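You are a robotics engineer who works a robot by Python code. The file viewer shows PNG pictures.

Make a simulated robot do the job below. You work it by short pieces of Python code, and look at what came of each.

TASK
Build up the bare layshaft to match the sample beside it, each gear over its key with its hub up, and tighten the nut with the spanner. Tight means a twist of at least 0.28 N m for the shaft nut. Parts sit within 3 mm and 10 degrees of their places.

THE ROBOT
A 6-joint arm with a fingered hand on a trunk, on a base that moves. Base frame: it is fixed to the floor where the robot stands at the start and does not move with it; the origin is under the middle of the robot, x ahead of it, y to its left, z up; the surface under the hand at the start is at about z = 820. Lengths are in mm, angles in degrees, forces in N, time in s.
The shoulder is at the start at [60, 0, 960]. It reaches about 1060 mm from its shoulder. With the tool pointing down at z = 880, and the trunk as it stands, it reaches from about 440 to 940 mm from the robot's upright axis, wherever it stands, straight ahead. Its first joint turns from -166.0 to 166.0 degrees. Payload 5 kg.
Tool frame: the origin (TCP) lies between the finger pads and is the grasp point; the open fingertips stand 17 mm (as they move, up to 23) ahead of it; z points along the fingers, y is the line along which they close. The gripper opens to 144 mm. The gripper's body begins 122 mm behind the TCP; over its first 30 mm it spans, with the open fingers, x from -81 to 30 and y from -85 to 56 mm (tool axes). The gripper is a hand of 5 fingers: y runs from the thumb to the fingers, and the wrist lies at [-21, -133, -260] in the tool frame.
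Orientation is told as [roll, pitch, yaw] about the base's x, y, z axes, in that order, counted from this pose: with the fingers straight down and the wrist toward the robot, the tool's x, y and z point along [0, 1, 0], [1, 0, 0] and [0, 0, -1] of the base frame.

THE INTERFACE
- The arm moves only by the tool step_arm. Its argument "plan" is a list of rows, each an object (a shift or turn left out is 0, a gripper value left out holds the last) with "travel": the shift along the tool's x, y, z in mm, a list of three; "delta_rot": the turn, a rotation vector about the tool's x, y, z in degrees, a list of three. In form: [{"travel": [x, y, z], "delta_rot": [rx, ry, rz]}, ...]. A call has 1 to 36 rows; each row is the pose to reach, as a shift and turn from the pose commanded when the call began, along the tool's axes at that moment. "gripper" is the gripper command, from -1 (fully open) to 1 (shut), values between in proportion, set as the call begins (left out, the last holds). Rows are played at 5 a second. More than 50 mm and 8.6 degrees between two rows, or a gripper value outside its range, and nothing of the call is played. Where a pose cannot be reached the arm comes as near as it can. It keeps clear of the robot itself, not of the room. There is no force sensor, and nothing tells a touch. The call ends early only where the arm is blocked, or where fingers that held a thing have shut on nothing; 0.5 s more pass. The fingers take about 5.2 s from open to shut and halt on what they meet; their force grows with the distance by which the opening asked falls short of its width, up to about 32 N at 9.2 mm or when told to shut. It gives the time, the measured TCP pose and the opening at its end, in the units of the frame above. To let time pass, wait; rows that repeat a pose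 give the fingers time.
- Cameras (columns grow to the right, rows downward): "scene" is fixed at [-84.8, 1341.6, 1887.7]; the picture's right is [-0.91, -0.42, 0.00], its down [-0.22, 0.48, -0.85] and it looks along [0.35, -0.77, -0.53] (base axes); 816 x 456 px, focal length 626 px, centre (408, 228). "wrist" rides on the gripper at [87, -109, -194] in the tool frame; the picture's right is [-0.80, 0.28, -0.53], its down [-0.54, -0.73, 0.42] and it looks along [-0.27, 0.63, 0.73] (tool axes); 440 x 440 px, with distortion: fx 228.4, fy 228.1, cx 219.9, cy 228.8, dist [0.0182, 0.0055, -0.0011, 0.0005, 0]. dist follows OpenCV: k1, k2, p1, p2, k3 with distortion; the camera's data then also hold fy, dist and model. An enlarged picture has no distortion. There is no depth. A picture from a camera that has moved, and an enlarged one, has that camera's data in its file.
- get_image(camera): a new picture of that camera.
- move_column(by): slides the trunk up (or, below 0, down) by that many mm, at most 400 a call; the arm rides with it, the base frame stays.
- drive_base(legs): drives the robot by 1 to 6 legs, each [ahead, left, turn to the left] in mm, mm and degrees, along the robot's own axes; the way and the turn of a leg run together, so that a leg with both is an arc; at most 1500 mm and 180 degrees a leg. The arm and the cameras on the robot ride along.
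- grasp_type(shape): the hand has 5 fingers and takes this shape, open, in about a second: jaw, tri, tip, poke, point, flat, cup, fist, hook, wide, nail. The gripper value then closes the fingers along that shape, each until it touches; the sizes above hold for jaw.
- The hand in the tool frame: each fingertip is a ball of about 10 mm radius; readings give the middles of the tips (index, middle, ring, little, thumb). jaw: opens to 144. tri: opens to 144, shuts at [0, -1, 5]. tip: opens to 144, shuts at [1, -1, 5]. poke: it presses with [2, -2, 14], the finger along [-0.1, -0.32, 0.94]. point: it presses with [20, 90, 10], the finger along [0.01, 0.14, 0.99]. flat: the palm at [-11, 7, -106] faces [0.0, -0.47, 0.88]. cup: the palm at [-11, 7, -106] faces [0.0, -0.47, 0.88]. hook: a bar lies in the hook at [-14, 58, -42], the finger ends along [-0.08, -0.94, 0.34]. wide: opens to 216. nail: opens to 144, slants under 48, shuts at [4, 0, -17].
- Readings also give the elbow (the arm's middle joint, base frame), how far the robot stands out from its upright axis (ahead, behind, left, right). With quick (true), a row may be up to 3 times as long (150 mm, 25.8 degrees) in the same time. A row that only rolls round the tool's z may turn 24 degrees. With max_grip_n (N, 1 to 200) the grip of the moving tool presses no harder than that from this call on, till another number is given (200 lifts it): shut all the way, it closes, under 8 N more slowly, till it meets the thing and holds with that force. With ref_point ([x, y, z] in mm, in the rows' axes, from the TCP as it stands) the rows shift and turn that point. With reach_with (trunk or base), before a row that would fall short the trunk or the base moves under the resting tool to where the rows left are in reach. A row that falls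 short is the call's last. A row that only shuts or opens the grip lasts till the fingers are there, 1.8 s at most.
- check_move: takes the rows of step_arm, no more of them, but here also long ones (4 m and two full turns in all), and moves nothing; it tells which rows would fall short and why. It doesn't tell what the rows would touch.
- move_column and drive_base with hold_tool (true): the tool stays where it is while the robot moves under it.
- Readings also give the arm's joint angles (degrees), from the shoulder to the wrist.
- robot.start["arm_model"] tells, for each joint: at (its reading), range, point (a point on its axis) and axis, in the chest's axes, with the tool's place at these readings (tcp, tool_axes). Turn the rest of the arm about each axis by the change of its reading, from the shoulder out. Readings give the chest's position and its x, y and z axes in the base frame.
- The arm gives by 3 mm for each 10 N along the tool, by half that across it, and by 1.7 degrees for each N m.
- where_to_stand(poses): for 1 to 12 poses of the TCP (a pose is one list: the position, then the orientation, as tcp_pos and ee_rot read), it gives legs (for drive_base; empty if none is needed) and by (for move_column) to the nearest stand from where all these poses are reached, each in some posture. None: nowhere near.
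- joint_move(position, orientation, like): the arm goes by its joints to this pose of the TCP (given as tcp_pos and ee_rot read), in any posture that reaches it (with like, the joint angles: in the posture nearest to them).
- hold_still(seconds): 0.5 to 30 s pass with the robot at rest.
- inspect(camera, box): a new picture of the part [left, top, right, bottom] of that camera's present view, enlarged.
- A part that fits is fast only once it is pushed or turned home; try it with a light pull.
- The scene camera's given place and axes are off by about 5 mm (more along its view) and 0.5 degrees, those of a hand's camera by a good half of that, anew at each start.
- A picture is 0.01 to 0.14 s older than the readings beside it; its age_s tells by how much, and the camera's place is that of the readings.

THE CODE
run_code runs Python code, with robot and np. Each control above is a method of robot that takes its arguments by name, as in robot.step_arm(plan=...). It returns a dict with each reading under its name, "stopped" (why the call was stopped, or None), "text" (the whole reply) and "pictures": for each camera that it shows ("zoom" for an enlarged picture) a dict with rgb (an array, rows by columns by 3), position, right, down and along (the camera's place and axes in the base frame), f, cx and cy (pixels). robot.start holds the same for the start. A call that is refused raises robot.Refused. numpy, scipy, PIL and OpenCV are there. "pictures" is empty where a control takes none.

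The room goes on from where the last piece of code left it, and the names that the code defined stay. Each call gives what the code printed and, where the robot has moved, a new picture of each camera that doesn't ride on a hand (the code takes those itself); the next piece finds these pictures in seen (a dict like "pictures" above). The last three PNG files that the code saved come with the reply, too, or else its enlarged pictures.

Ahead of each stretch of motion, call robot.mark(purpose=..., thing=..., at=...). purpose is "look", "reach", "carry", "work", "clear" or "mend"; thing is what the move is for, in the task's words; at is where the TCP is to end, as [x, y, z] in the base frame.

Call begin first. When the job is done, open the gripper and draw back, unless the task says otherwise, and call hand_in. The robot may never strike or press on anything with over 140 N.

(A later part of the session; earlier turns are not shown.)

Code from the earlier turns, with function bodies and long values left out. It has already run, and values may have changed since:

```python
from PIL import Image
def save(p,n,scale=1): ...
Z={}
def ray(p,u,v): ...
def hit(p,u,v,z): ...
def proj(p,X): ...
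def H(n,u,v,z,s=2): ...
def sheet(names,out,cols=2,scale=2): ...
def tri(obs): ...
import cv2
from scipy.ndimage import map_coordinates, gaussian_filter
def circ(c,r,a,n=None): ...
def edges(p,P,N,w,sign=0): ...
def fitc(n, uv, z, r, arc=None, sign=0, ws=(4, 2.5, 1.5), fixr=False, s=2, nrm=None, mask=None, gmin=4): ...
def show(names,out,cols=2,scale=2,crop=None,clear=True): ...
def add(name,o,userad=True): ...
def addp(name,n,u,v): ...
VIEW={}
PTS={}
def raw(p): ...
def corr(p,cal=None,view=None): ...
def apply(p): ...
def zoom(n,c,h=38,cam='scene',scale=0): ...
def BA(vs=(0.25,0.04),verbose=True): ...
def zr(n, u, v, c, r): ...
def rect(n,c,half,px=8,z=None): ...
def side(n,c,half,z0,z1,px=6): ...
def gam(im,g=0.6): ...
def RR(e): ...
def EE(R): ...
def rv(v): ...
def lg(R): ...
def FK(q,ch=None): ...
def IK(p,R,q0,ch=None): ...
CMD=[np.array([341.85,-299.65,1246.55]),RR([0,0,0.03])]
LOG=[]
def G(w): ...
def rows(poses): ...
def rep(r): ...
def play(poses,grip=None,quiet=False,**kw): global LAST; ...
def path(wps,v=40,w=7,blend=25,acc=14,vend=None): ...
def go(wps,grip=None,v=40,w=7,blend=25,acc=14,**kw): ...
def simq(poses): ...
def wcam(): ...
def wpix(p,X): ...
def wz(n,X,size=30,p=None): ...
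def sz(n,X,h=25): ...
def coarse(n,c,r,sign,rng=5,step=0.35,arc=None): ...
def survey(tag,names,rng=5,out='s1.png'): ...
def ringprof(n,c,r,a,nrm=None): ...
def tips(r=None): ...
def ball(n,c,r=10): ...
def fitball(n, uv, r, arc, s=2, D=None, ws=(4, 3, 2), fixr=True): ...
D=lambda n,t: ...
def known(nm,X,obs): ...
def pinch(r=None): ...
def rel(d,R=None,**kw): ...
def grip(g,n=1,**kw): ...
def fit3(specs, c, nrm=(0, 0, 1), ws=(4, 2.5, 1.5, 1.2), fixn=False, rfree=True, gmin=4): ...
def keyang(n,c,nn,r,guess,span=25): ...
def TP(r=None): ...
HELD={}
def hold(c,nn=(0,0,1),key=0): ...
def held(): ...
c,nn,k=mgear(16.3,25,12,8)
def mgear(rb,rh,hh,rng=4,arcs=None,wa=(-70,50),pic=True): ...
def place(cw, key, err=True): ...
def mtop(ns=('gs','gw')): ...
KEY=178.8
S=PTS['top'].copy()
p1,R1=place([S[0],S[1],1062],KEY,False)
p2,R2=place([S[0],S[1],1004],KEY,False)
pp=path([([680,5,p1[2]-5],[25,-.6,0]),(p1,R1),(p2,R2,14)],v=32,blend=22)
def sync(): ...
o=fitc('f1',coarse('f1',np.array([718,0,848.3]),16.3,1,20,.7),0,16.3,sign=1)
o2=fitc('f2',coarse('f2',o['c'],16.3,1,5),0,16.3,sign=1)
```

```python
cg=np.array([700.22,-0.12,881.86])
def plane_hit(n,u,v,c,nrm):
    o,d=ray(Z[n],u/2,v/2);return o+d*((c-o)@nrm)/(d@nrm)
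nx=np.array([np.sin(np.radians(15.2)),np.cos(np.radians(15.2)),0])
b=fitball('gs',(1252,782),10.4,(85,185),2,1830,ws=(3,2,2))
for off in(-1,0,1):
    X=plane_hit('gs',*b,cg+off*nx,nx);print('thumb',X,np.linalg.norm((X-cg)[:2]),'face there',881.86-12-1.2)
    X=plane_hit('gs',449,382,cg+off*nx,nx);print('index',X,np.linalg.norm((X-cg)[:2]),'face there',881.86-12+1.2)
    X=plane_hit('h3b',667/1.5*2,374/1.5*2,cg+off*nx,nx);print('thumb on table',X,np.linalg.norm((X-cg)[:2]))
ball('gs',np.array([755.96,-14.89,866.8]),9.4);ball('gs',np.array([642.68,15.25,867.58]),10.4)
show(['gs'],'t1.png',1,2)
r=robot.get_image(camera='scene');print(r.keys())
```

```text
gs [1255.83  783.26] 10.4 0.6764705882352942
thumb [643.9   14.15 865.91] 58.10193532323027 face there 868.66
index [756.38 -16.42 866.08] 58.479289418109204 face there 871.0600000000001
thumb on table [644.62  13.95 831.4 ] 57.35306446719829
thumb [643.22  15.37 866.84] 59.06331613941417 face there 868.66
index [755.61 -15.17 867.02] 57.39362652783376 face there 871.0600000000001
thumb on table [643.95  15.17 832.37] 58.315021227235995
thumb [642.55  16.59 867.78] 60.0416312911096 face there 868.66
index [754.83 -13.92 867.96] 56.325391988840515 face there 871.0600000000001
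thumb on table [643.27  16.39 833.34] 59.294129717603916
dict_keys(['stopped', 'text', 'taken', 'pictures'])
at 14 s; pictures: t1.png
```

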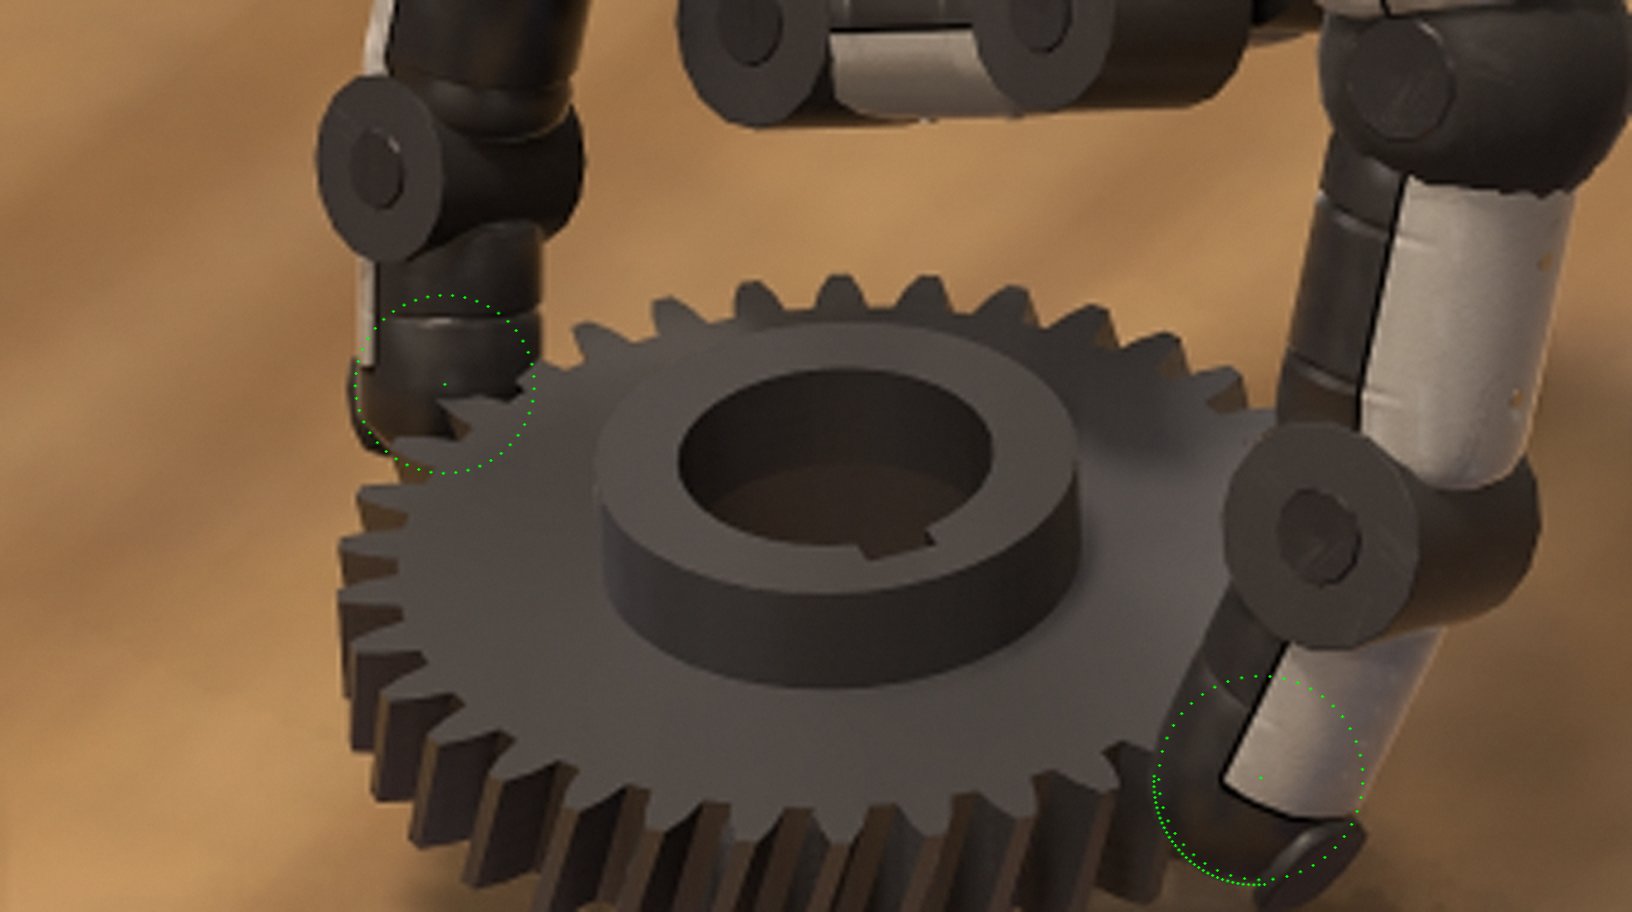

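```python
def patch(n,c,half=22,px=18):
    p=Z[n];g=(np.arange(2*half*px)+.5)/px-half
    X=np.array(c)+g[None,:,None]*p['right']+g[:,None,None]*p['down'];uv=proj(p,X).astype(np.float32)-.5
    im=np.ascontiguousarray(gam(cv2.remap(p['rgb'],uv[...,0],uv[...,1],cv2.INTER_CUBIC)))
    for k in range(0,2*half*px,4*px): im[k,::4]=(0,255,0);im[::4,k]=(0,255,0)
    return im
e=np.array([np.cos(np.radians(160)),np.sin(np.radians(160)),0])
A_=np.array([699.59,.58,848.62-12])+50*e
nn=np.array([-1.17,1.02,57.3]);nn/=np.linalg.norm(nn);B_=cg-12*nn+50*(e-nn*(e@nn))
Image.fromarray(np.hstack([patch('h3b',A_),patch('gs',B_)])).save('t1.png')
e=np.array([np.cos(np.radians(-15)),np.sin(np.radians(-15)),0])
Image.fromarray(np.hstack([patch('h3',np.array([699.59,.58,848.62-12])+50*e),patch('gs',cg-12*nn+50*(e-nn*(e@nn)))])).save('t2.png')
```

```text
at 14 s; pictures: t1.png, t2.png
```

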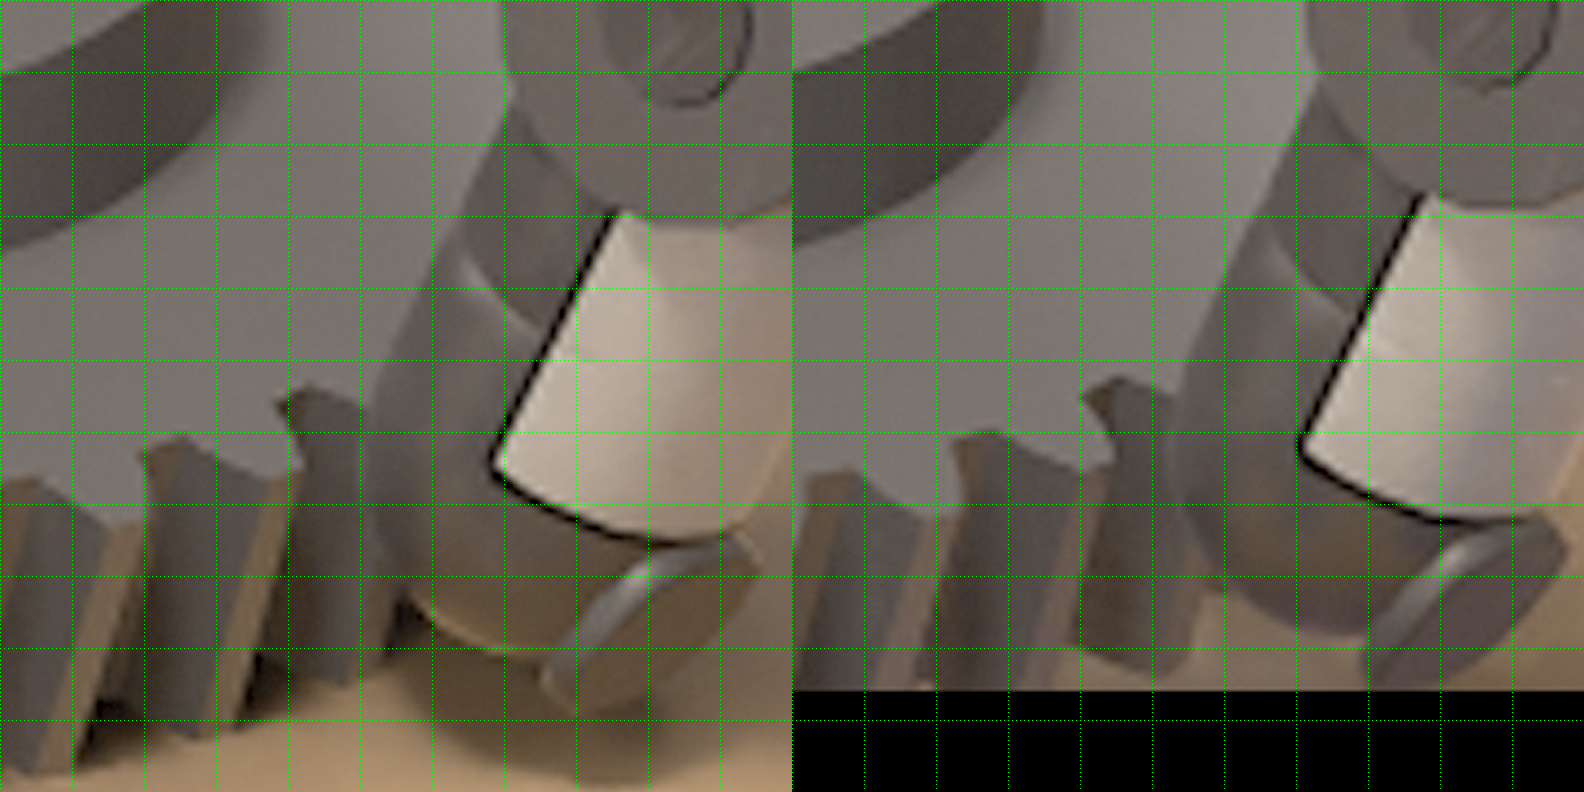

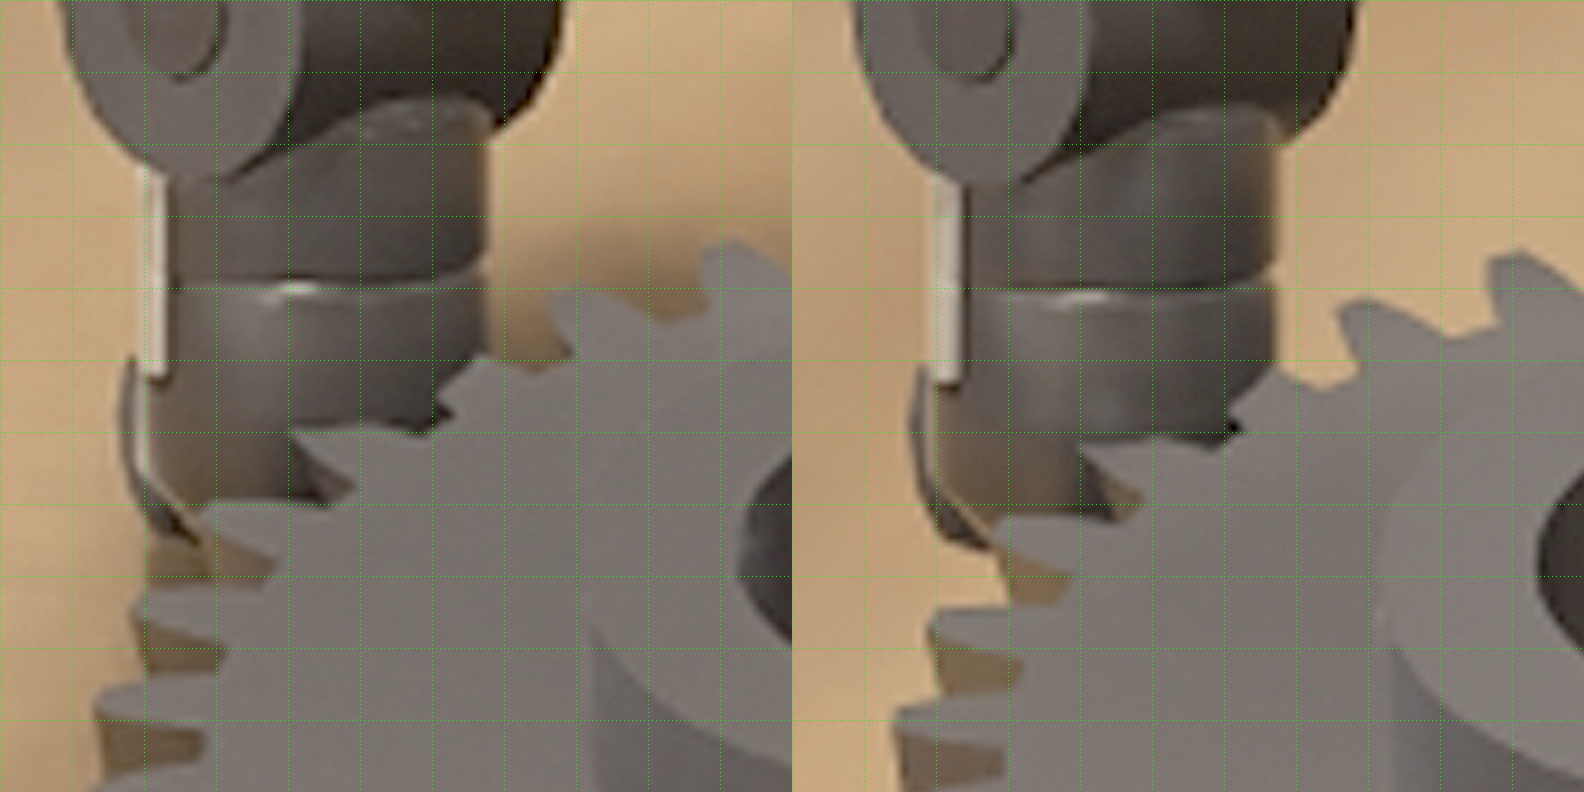

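```python
BIG=np.array([721.8,3.9,848.3])
robot.mark(purpose='mend',thing='large gear',at=[722,7,836])
LAST=robot.grasp_type(shape='tri');print(LAST['fingertips'],LAST['grip_width'],LAST['tcp_pos'],LAST['clock'])
print([(l[2]['clock'],l[2]['fingertips'][1]) for l in LOG])
def rep(r):
    Rm=RR(r['ee_rot']);ft=np.array(r['fingertips']);ii=[0,1,4] if r['shape']=='tri' else [0,4]
    print('t',r['clock'],'tcp',r['tcp_pos'],r['ee_rot'],'err',np.array(r['tcp_pos'])-CMD[0],lg(Rm@CMD[1].T),'w',r['grip_width'],r['stopped'] or '')
    print('  tips',ft[ii].tolist(),'world',(ft[ii]@Rm.T+r['tcp_pos']).round(1).tolist(),'q',np.round(r['joint angles']).astype(int).tolist())
pp=path([([720,7,890],[0,0,0]),([721.5,7,858],[0,0,0],14)],v=25);simq(pp)
play(pp,1-2*108/144)
T=np.array(LAST['fingertips'])[[0,1,4]]@TP()[1].T+TP()[0]
sz('h4',BIG+[0,0,15],24);wz('w4',BIG,85)
for t,rr in zip(T,(9.4,9.4,10.4)): ball('h4',t,rr);ball('w4',t,rr)
o=fitc('w4',coarse('w4',BIG,16.3,1),0,16.3,sign=1);print(o['c'],keyang('w4',o['c'],None,16.3,159,10))
show(['h4','w4'],'t1.png',2,1.55)
```

```text
[[10.6, 76.7, 5.8], [-14.0, 73.0, 5.9], [-35.4, -10.7, -77.9], [-52.2, -12.0, -87.1], [-0.3, -79.4, 4.7]] 134.8 [690.7, -0.1, 964.4] 15.1
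[(4.6, [-13.2, -4.8, -67.0]), (7.3, [-13.2, -4.8, -67.0]), (8.5, [-13.2, -4.8, -67.0]), (10.6, [-12.6, -6.2, -77.7]), (11.9, [-12.1, -2.8, -84.4]), (13.2, [-13.4, -4.0, -67.5])]
rows 8 end q [  2.  19.   0. 100.  -5.  28. -11.] margin 45 max step 10.0
t 17.1 tcp [722.2, 7.7, 857.1] [0.1, 0.2, 0.3] err [ 0.7  0.7 -0.9] [0.1 0.2 0.3] w 107.2 
  tips [[12.5, 63.7, 6.6], [-12.5, 64.2, 5.3], [-0.6, -65.6, 4.5]] world [[785.8, 20.5, 850.3], [786.4, -4.5, 851.6], [656.6, 6.8, 852.8]] q [2, 19, 0, 100, -4, 28, -11]
[720.55   4.86 848.3 ] (np.float64(156.4), np.float64(7.1))
at 17 s; pictures: scene, t1.png
```

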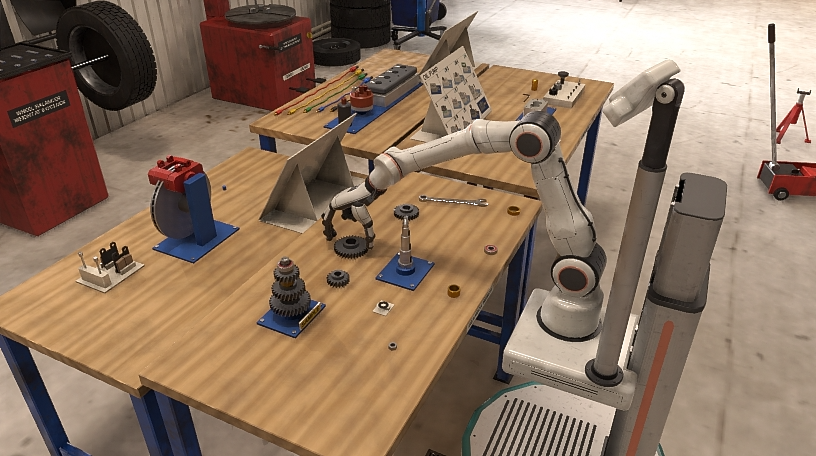

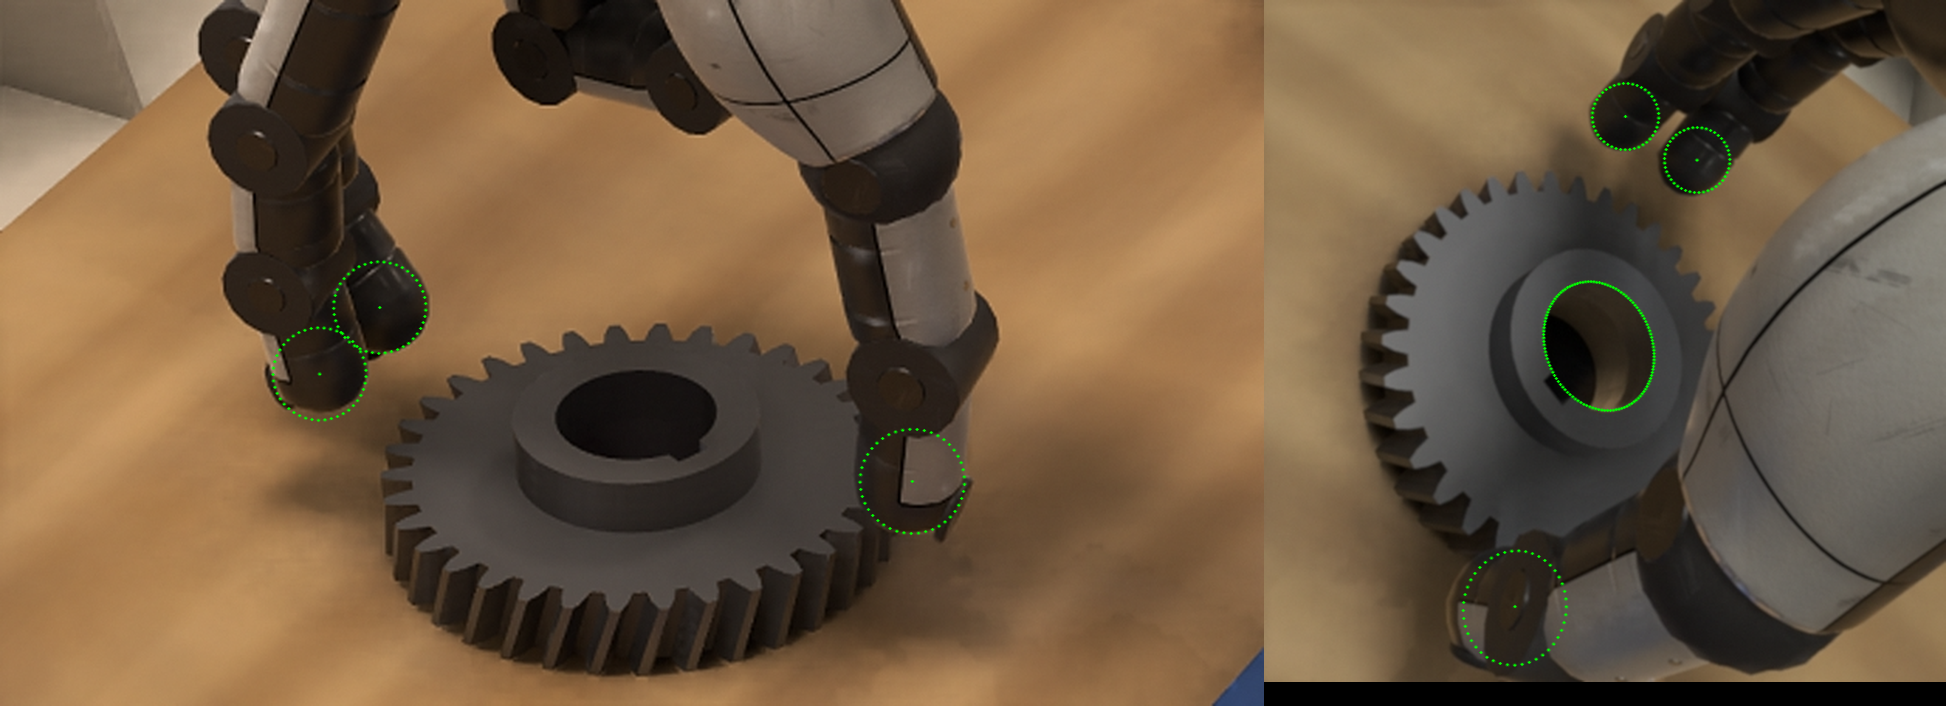

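```python
go([(CMD[0]+[-1.6,-3.2,-10],CMD[1]),(CMD[0]+[-1.6,-3.2,-22.6],CMD[1])],v=8,blend=6)
grip(1.0,4,max_grip_n=200)
T=np.array(LAST['fingertips'])[[0,1,4]]@TP()[1].T+TP()[0]
hold([721.5,4.2,848.3],key=157)
c,nn,k=mgear(16.3,25,12,pic=False,wa=(-60,30));Z['gs0']=Z['gs'];Z['gw0']=Z['gw'];st0=(c,nn,k)
for t,rr in zip(T,(9.4,9.4,10.4)): ball('gs',t,rr)
show(['gs','gw'],'t1.png',2,1.55)
```

```text
t 18.2 tcp [720.2, 5.1, 836.1] [0.0, 0.0, 0.4] err [0.3 1.3 0.7] [0.  0.  0.4] w 107.1 
  tips [[12.5, 63.7, 6.6], [-12.5, 64.2, 5.3], [-0.6, -65.6, 4.5]] world [[783.8, 18.0, 829.5], [784.5, -7.0, 830.8], [654.6, 4.0, 831.6]] q [2, 20, 0, 102, -2, 25, -12]
t 20.1 tcp [720.4, 5.3, 836.0] [0.0, 0.0, 0.1] err [0.5 1.5 0.6] [0.  0.  0.1] w 93.9 
  tips [[12.9, 57.1, 6.5], [-11.5, 58.8, 5.5], [-0.6, -57.9, 3.9]] world [[777.5, 18.3, 829.5], [779.2, -6.1, 830.5], [662.5, 4.6, 832.1]] q [2, 20, 0, 102, -3, 24, -10]
coarse [720.05   3.36 847.84] [1.34, 1.34]
centre [720.91   4.39 849.  ] lean x,y deg [-0.01 -0.02] dr [ 0.01 -0.   -0.    0.   -0.   -0.  ] inl [0.93, 0.02, 0.91, 0.07, 1.0, 0.05]
keyway [[154.3, 6.4], [175.7, 6.6]]
at 20 s; pictures: scene, t1.png
```

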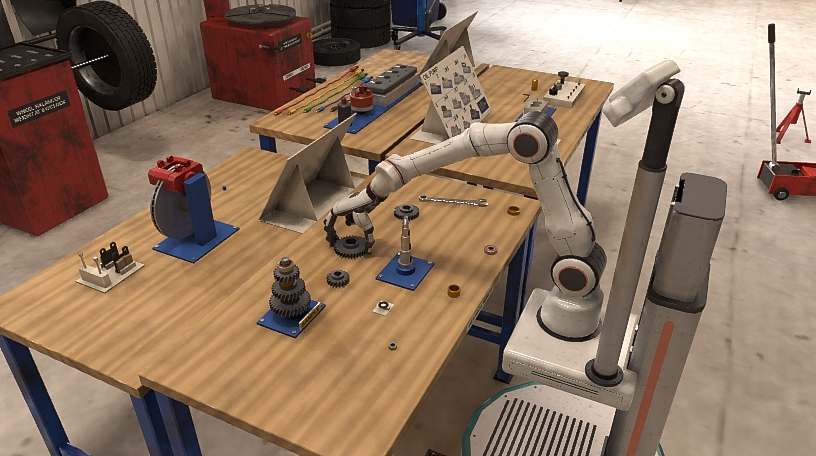

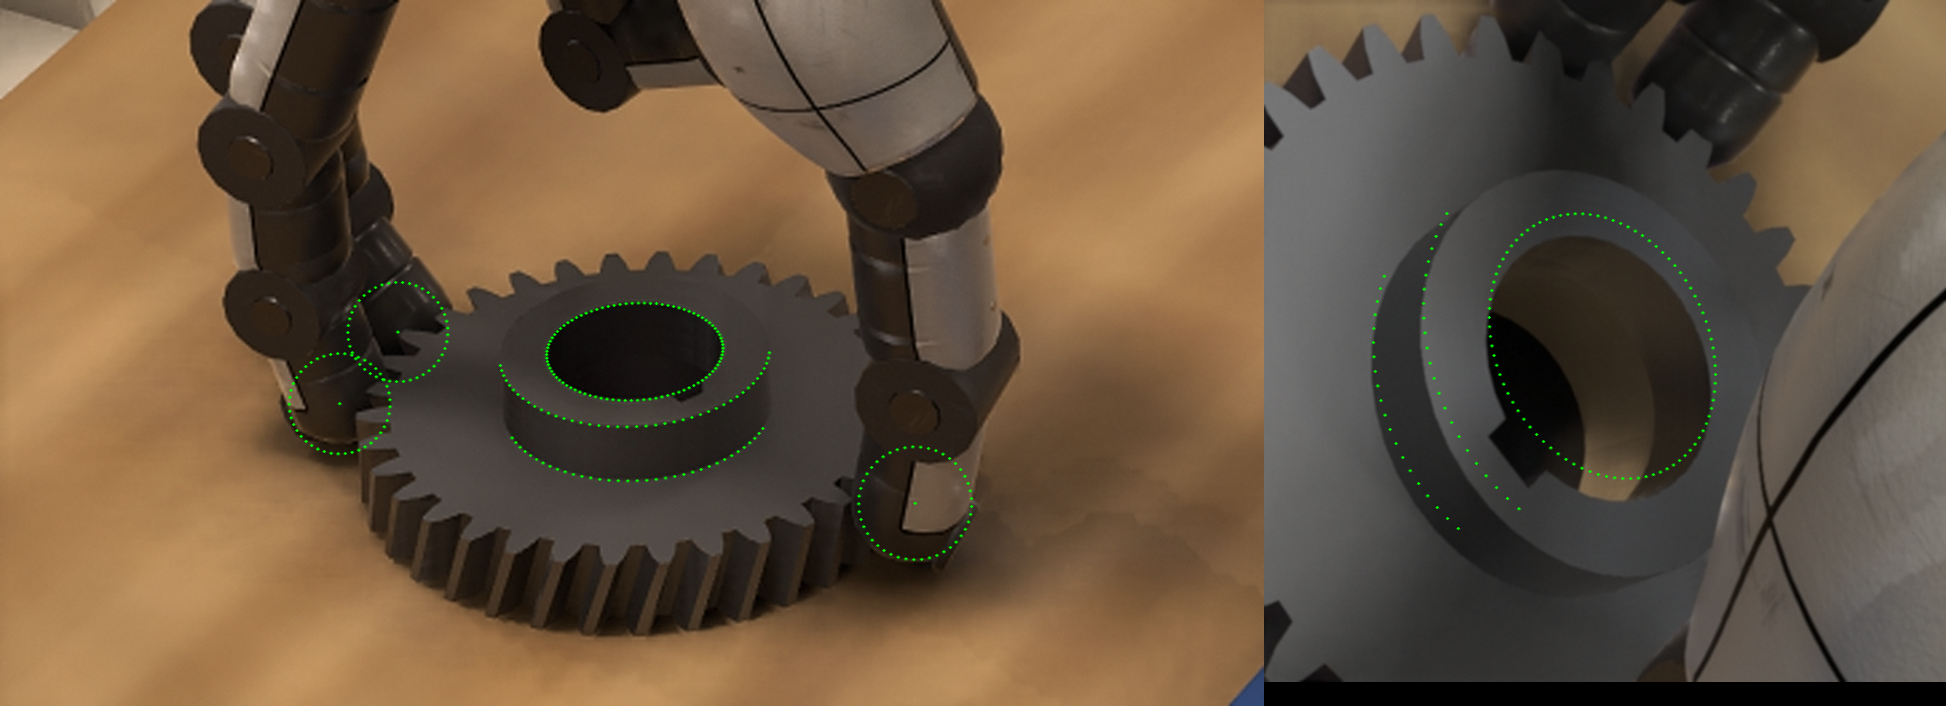

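```python
def intool(n='gw',rb=16.3,arcs=None):
    c,nn,k=held();wz(n,c,41)
    o=fitc(n,coarse(n,c,rb,1,6,arc=arcs),0,rb,sign=1,arc=arcs);p,R=TP();cam=Z[n]['position']
    X=cam+(o['c']-cam)*rb/o['r'];Z[n]['draw']=[]
    print('in tool: by plane',R.T@(o['c']-p),'by size',R.T@(X-p),'inl',round(o['inl'],2),'key',keyang(n,o['c'],None,o['r'],k,10)[0])
intool()
rel([0,0,12],v=6,acc=5);intool();sz('l1',held()[0],22)
LAST=robot.hold_still(seconds=1.5);rep(LAST);intool();sz('l2',held()[0],22)
for n in('gs0','l1','l2'):
    cc=np.array([721.5,4.2,848.3+(0 if n=='gs0' else 11)]);cc=coarse(n,cc,16.3,1,5)
    o=fitc(n,cc,0,16.3,sign=1);print(plane_hit(n,*o['uv']*2,np.array([721.5,4.2,0]),np.array([0,1.,0])))
    fit3([(n,0,16.3,1,None),(n,0,25,-1,(-85,85)),(n,-12,25,1,(-70,70))],o['c'],rfree=False);Z[n]['draw']=[]
show(['l1','l2'],'t1.png',2,1.2)
```

```text
in tool: by plane [ -1.61  -1.93 -12.3 ] by size [ -2.63  -0.65 -10.29] inl 0.82 key 156.2
t 21.4 tcp [720.7, 5.3, 847.4] [0.0, 0.1, 0.1] err [ 0.8  1.5 -0. ] [-0.   0.1  0.1] w 92.6 
  tips [[12.9, 57.1, 6.5], [-11.5, 58.8, 5.5], [0.0, -57.8, 5.4]] world [[777.8, 18.3, 840.8], [779.5, -6.1, 841.8], [662.9, 5.2, 842.1]] q [2, 19, 0, 102, -4, 26, -11]
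in tool: by plane [  1.12  -1.53 -12.3 ] by size [-0.38  0.37 -9.31] inl 0.92 key 155.8
t 22.9 tcp [720.8, 5.3, 847.0] [0.0, 0.1, 0.1] err [ 0.9  1.5 -0.4] [-0.   0.1  0.1] w 92.6 
  tips [[12.9, 57.1, 6.5], [-11.5, 58.8, 5.5], [0.0, -57.8, 5.4]] world [[777.9, 18.3, 840.4], [779.6, -6.1, 841.4], [663.0, 5.2, 841.7]] q [2, 19, 0, 102, -4, 26, -11]
in tool: by plane [  1.14  -1.58 -12.3 ] by size [-0.37  0.31 -9.3 ] inl 0.92 key 155.8
[721.02   4.2  848.85]
centre [721.01   4.23 848.88] lean x,y deg [-0.02 -0.01] dr [ 0.01 -0.   -0.  ] inl [0.93, 0.92, 1.0]
[720.19   4.2  858.13]
centre [721.08   2.72 856.99] lean x,y deg [-0.11 -0.14] dr [ 0.   -0.01  0.  ] inl [0.93, 0.91, 1.0]
[720.29   4.2  858.3 ]
centre [720.72   3.48 857.75] lean x,y deg [-0.11 -0.19] dr [-0. -0.  0.] inl [0.93, 0.92, 1.0]
at 23 s; pictures: scene, t1.png
```

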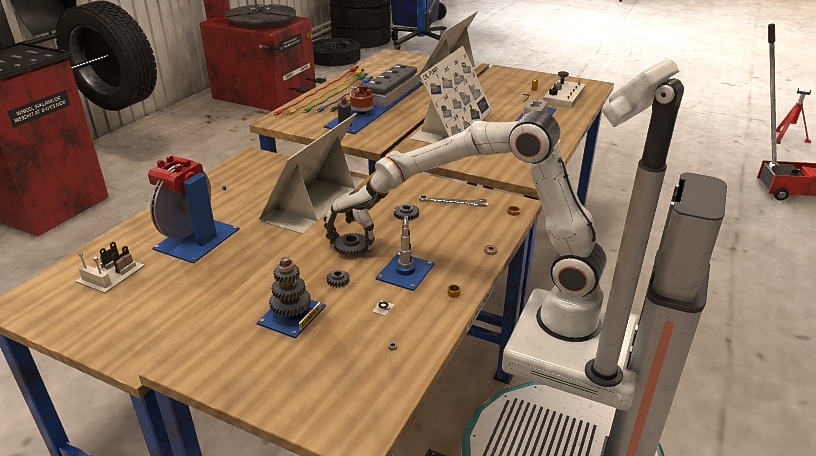

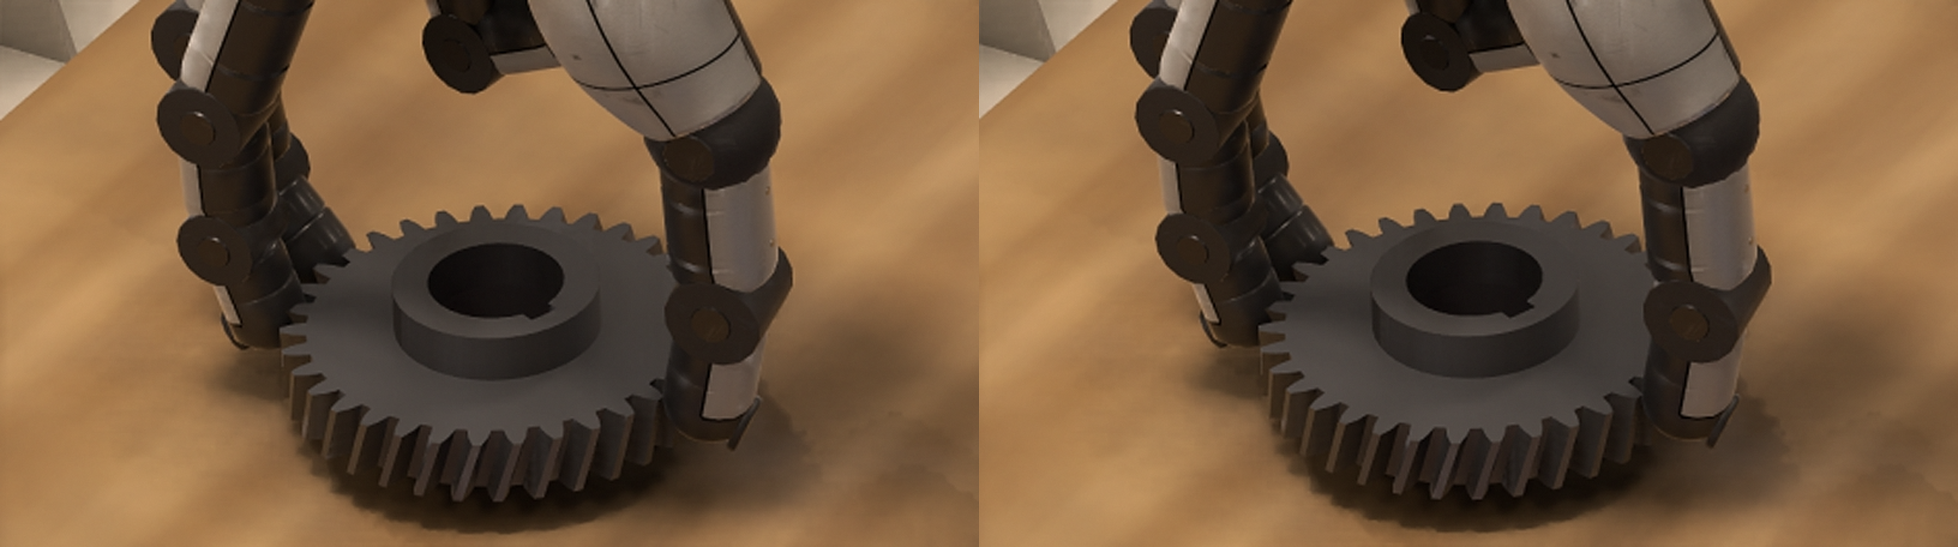

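```python
p,R=TP();hold(p+R@np.array([0.2,-0.4,-10.5]),(0,0,1),155.8)
robot.mark(purpose='carry',thing='large gear',at=[525,39,895])
p1,R1=place([S[0],S[1],1056],KEY,False);p2,R2=place([S[0],S[1],1002],KEY,False)
pp=path([([685,12,p1[2]-3],[0,0,8]),(p1,R1),(p2,R2,10)],v=20,blend=24,acc=5);simq(pp)
print(np.array([p+R@HELD['c'] for p,R in pp])[-11:])
play(pp)
intool();c,nn,k=held();sz('gs',c,22);print(c,k)
X=mtop();show(['gs','gw'],'t1.png',2,1.5)
```

```text
rows 28 end q [  5. -15.   0. 119.  10.  53. -55.] margin 28 max step 3.2
[[ 568.55   31.86 1055.18]
 [ 551.53   34.75 1055.49]
 [ 538.1    37.04 1054.96]
 [ 530.04   38.4  1051.76]
 [ 526.42   39.02 1045.7 ]
 [ 525.17   39.23 1037.2 ]
 [ 524.95   39.27 1027.64]
 [ 524.95   39.27 1017.87]
 [ 524.95   39.27 1009.71]
 [ 524.95   39.27 1004.43]
 [ 524.95   39.27 1002.  ]]
t 28.8 tcp [523.8, 40.0, 991.6] [0.0, 0.1, 23.2] err [-1.58  0.76  0.1 ] [-0.   0.   0.1] w 92.6 
  tips [[12.9, 57.1, 6.5], [-11.9, 58.1, 5.6], [0.0, -57.8, 5.4]] world [[571.2, 74.3, 985.0], [581.9, 51.9, 985.9], [470.7, 17.2, 986.3]] q [5, -16, 0, 119, 10, 53, -54]
in tool: by plane [ -2.18   1.72 -10.5 ] by size [ -1.9    1.37 -11.05] inl 0.82 key 179.3
[ 523.37   40.03 1002.1 ] 178.9
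top gs [ 524.89   39.12 1003.45] 5.0 1.0
top gw [ 525.37   37.92 1003.45] 5.1 0.92
top tri [ 525.68   37.8  1002.7 ] [0.22, 0.22]
at 29 s; pictures: scene, t1.png
```

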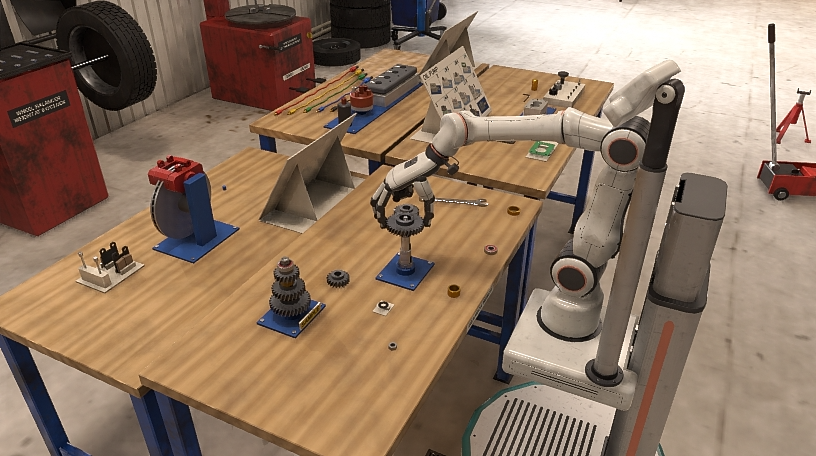

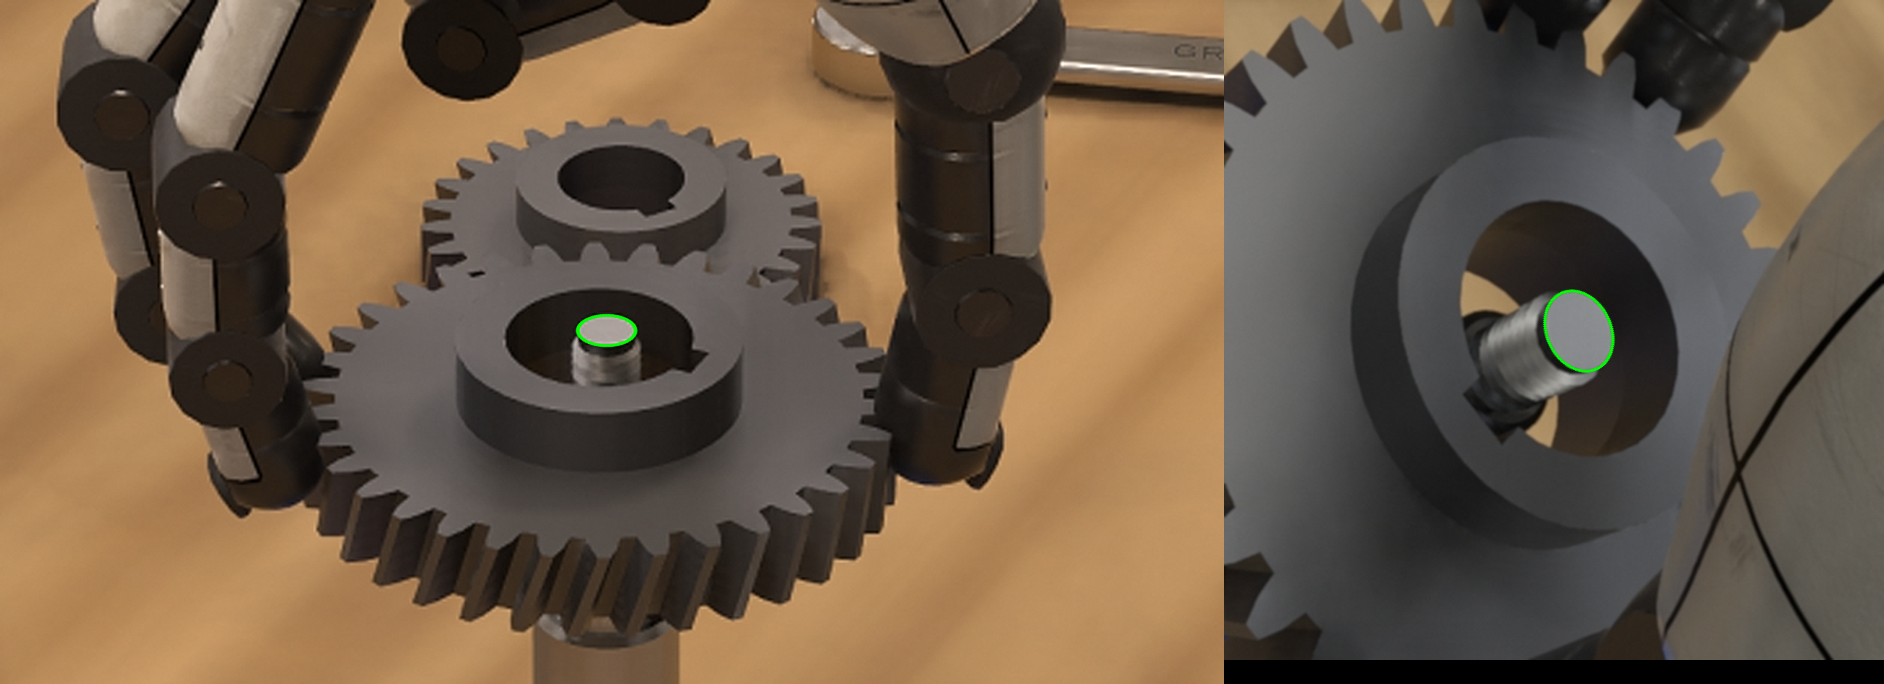

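```python
def anchor(n,X=None,r=5.05,sign=-1,arc=None):
    X=PTS['top'] if X is None else X;p=Z[n]
    o=fitc(n,coarse(n,X,r,sign,4,.25,arc),0,r,sign=sign,ws=(3,2,1.5),arc=arc);c,d=ray(p,*o['uv']);t=(X-c)-d*((X-c)@d)
    VIEW[p['view']]=VIEW.get(p['view'],np.zeros(6))+np.r_[t,0,0,0]
    for q in Z.values():
        if q.get('view')==p['view']: apply(q)
    print('anchor',VIEW[p['view']][:3],'r',round(o['r'],2),'inl',round(o['inl'],2))
anchor('gw');c,nn,k=mgear(16.3,25,12,wa=(-60,40),pic=False);print('off',c-S,'bottom',c-28*nn-S)
im=rect('gw',c,22,16);im=np.ascontiguousarray(gam(im));a=np.radians(KEY);cv2.line(im,(352,352),(int(352+350*np.cos(a)),int(352-350*np.sin(a))),(0,255,0),1)
Image.fromarray(im).save('t1.png')
```

```text
anchor [-0.13  1.27 -0.38] r 5.1 inl 0.92
coarse [ 525.47   39.94 1002.37] [0.01, 0.01]
centre [ 525.73   40.06 1002.29] lean x,y deg [ 0.24 -0.18] dr [ 0.01  0.   -0.01  0.04 -0.01  0.01] inl [0.73, 0.8, 0.93, 0.96, 0.99, 0.89]
keyway [[179.2, 7.5], [179.2, 7.4]]
off [ 0.78  0.79 -1.17] bottom [  0.67   0.88 -29.17]
at 29 s; pictures: t1.png
```

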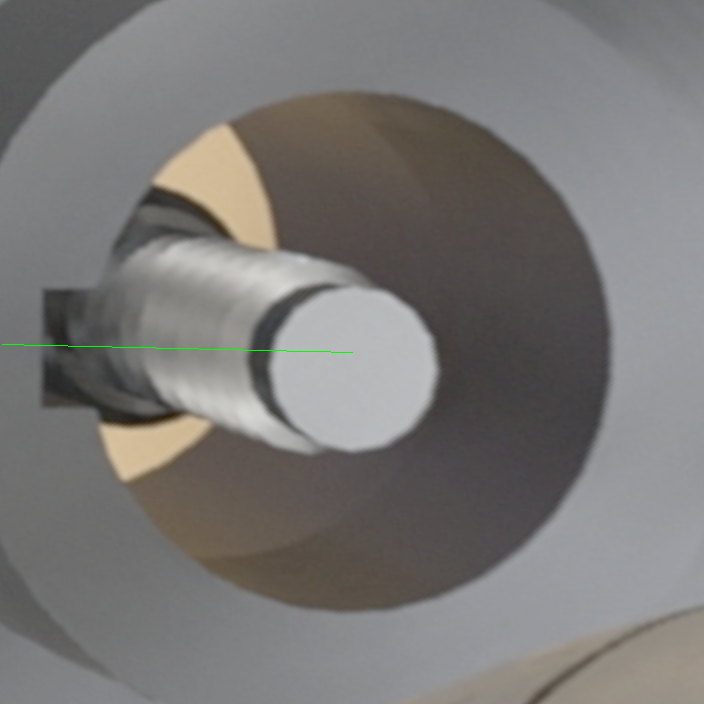

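```python
def level(c,nn,k,dz,key=None,dxy=(0,0)):
    hold(c,nn,k);return place([S[0]+dxy[0],S[1]+dxy[1],c[2]+dz],KEY if key is None else key)
p,R=level(c,nn,k,-44);go([(p,R)],v=10,acc=5)
def msh(rb,rh,hh,H,wa=(-60,40),arcs=(-115,115)):
    wz('aw',PTS['top'],16);anchor('aw')
    c,nn,k=mgear(rb,rh,hh,wa=wa,arcs=arcs,pic=False);print('off',c-S,'bottom',c-H*nn-[S[0],S[1],0])
    show(['gs','gw','aw'],'t1.png',3,1.15);return c,nn,k
c,nn,k=msh(16.3,25,12,28)
```

```text
t 30.5 tcp [524.0, 38.7, 946.9] [-0.4, -0.3, 22.7] err [-0.64  0.27 -0.59] [-0.03 -0.28  0.  ] w 92.1 
  tips [[11.8, 57.1, 5.5], [-13.0, 58.8, 6.1], [0.0, -57.8, 5.4]] world [[572.2, 71.6, 941.6], [583.3, 49.4, 941.2], [470.7, 16.4, 941.2]] q [5, -14, 0, 125, 14, 45, -56]
anchor [ 0.06  1.05 -0.26] r 5.06 inl 0.35
coarse [524.93  38.06 958.17] [0.03, 0.03]
centre [524.86  38.45 958.32] lean x,y deg [-0.05 -0.64] dr [-0.    0.02 -0.01  0.05 -0.01  0.  ] inl [0.73, 0.81, 0.88, 1.0, 0.9, 0.91]
keyway [[178.5, 7.5], [178.7, 7.5]]
off [ -0.09  -0.82 -45.13] bottom [ -0.07  -0.51 930.32]
at 31 s; pictures: scene, t1.png
```

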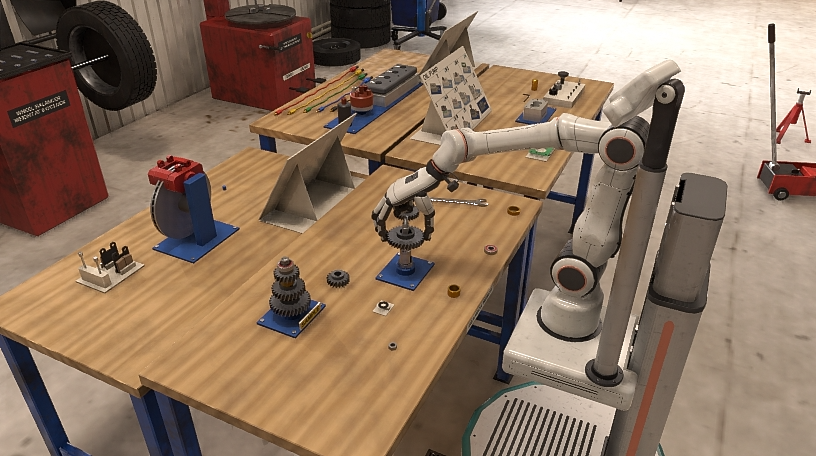

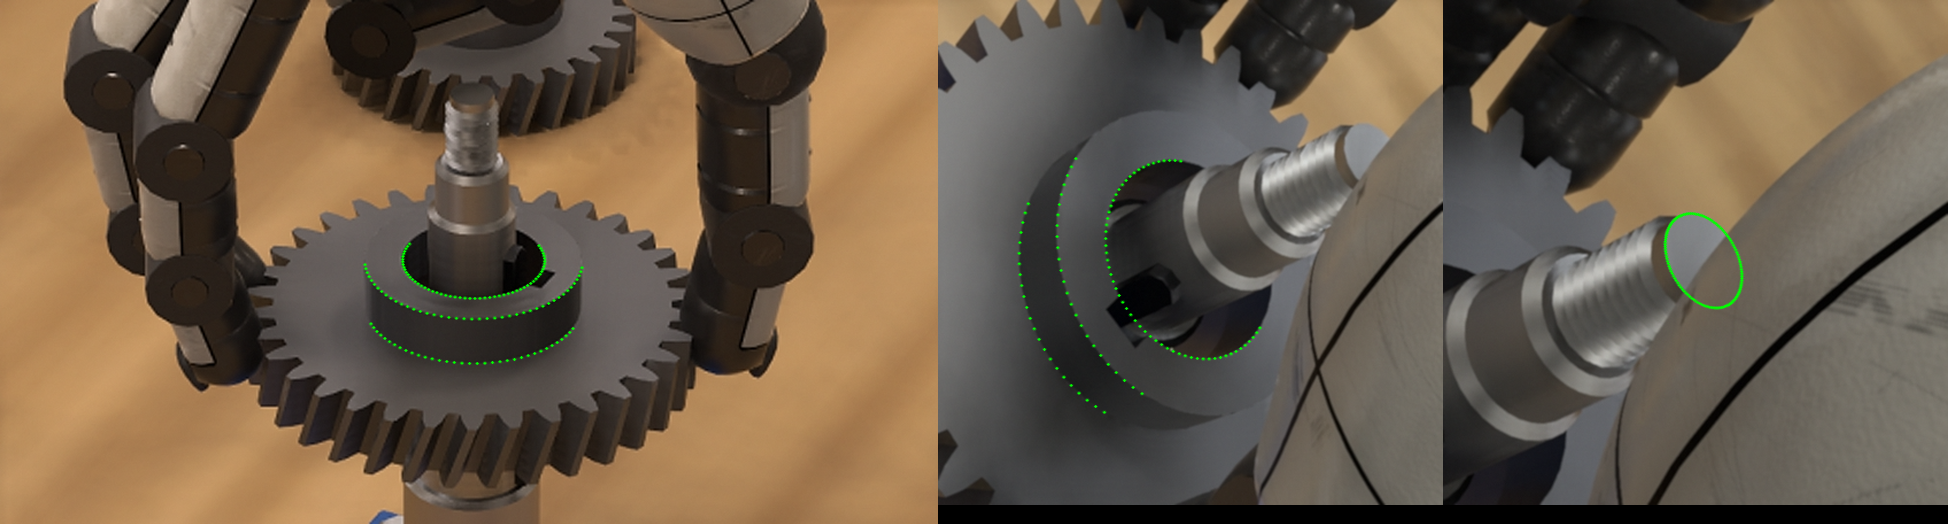

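```python
def onaxis(n,zg,r,sign,arc,rng=8):
    # height of a circle known to be centred on the shaft
    p=Z[n];g=gaussian_filter(p['rgb'].astype(float).mean(-1),1.0);a0=np.arctan2(*(p['position']-S)[[1,0]]);a=a0+np.radians(np.arange(*arc,3.))
    zs=zg+np.arange(-rng,rng,.1);sc=[]
    for z in zs:
        v=[map_coordinates(g,(proj(p,circ([S[0],S[1],z],r+d,a))-.5).T[::-1],order=1) for d in(-.4,.4)];sc.append(np.clip(sign*(v[1]-v[0]),-10,25).mean())
    return round(zs[np.argmax(sc)],1),round(max(sc),1)
p,R=level(c,nn,k,0)
go([(p+[0,0,-12],R),(p+[0,0,-34],R,6)],v=8,acc=5,blend=4)
sz('gs',held()[0]+[0,0,25],30);zz=onaxis('gs',held()[0][2],25,-1,(-85,85));print(held()[0],zz)
if abs(zz[0]-held()[0][2])<1.5 and LAST['tcp_pos'][2]-CMD[0][2]<1.8:
    go([(p+[0,0,-50],R)],v=5,acc=5)
    sz('gs',held()[0]+[0,0,35],32);zz=onaxis('gs',held()[0][2],25,-1,(-85,85));print(held()[0],zz)
wz('gw',held()[0],45);show(['gs','gw'],'t1.png',2,1.55)
```

```text
t 32.4 tcp [523.3, 40.1, 913.9] [-0.9, 0.3, 22.7] err [-1.42  0.98  0.41] [-0.08  0.03 -0.1 ] w 92.1 
  tips [[11.8, 57.1, 5.5], [-13.0, 58.8, 6.1], [0.0, -57.8, 5.4]] world [[571.4, 72.9, 907.9], [582.6, 50.7, 907.7], [470.0, 17.7, 908.8]] q [4, -13, 0, 128, 18, 40, -56]
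[524.23  39.99 925.32] (np.float64(924.0), np.float64(17.8))
t 33.7 tcp [522.8, 40.8, 897.7] [-0.9, 0.3, 22.7] err [-1.92  1.68  0.21] [-0.08  0.03 -0.1 ] w 92.5 
  tips [[13.0, 57.2, 5.1], [-11.8, 57.7, 4.8], [0.0, -57.8, 5.4]] world [[570.6, 74.8, 892.1], [580.6, 52.1, 892.8], [469.5, 18.4, 892.6]] q [4, -12, 0, 129, 20, 37, -58]
[523.73  40.69 909.12] (np.float64(908.3), np.float64(17.9))
at 34 s; pictures: scene, t1.png
```

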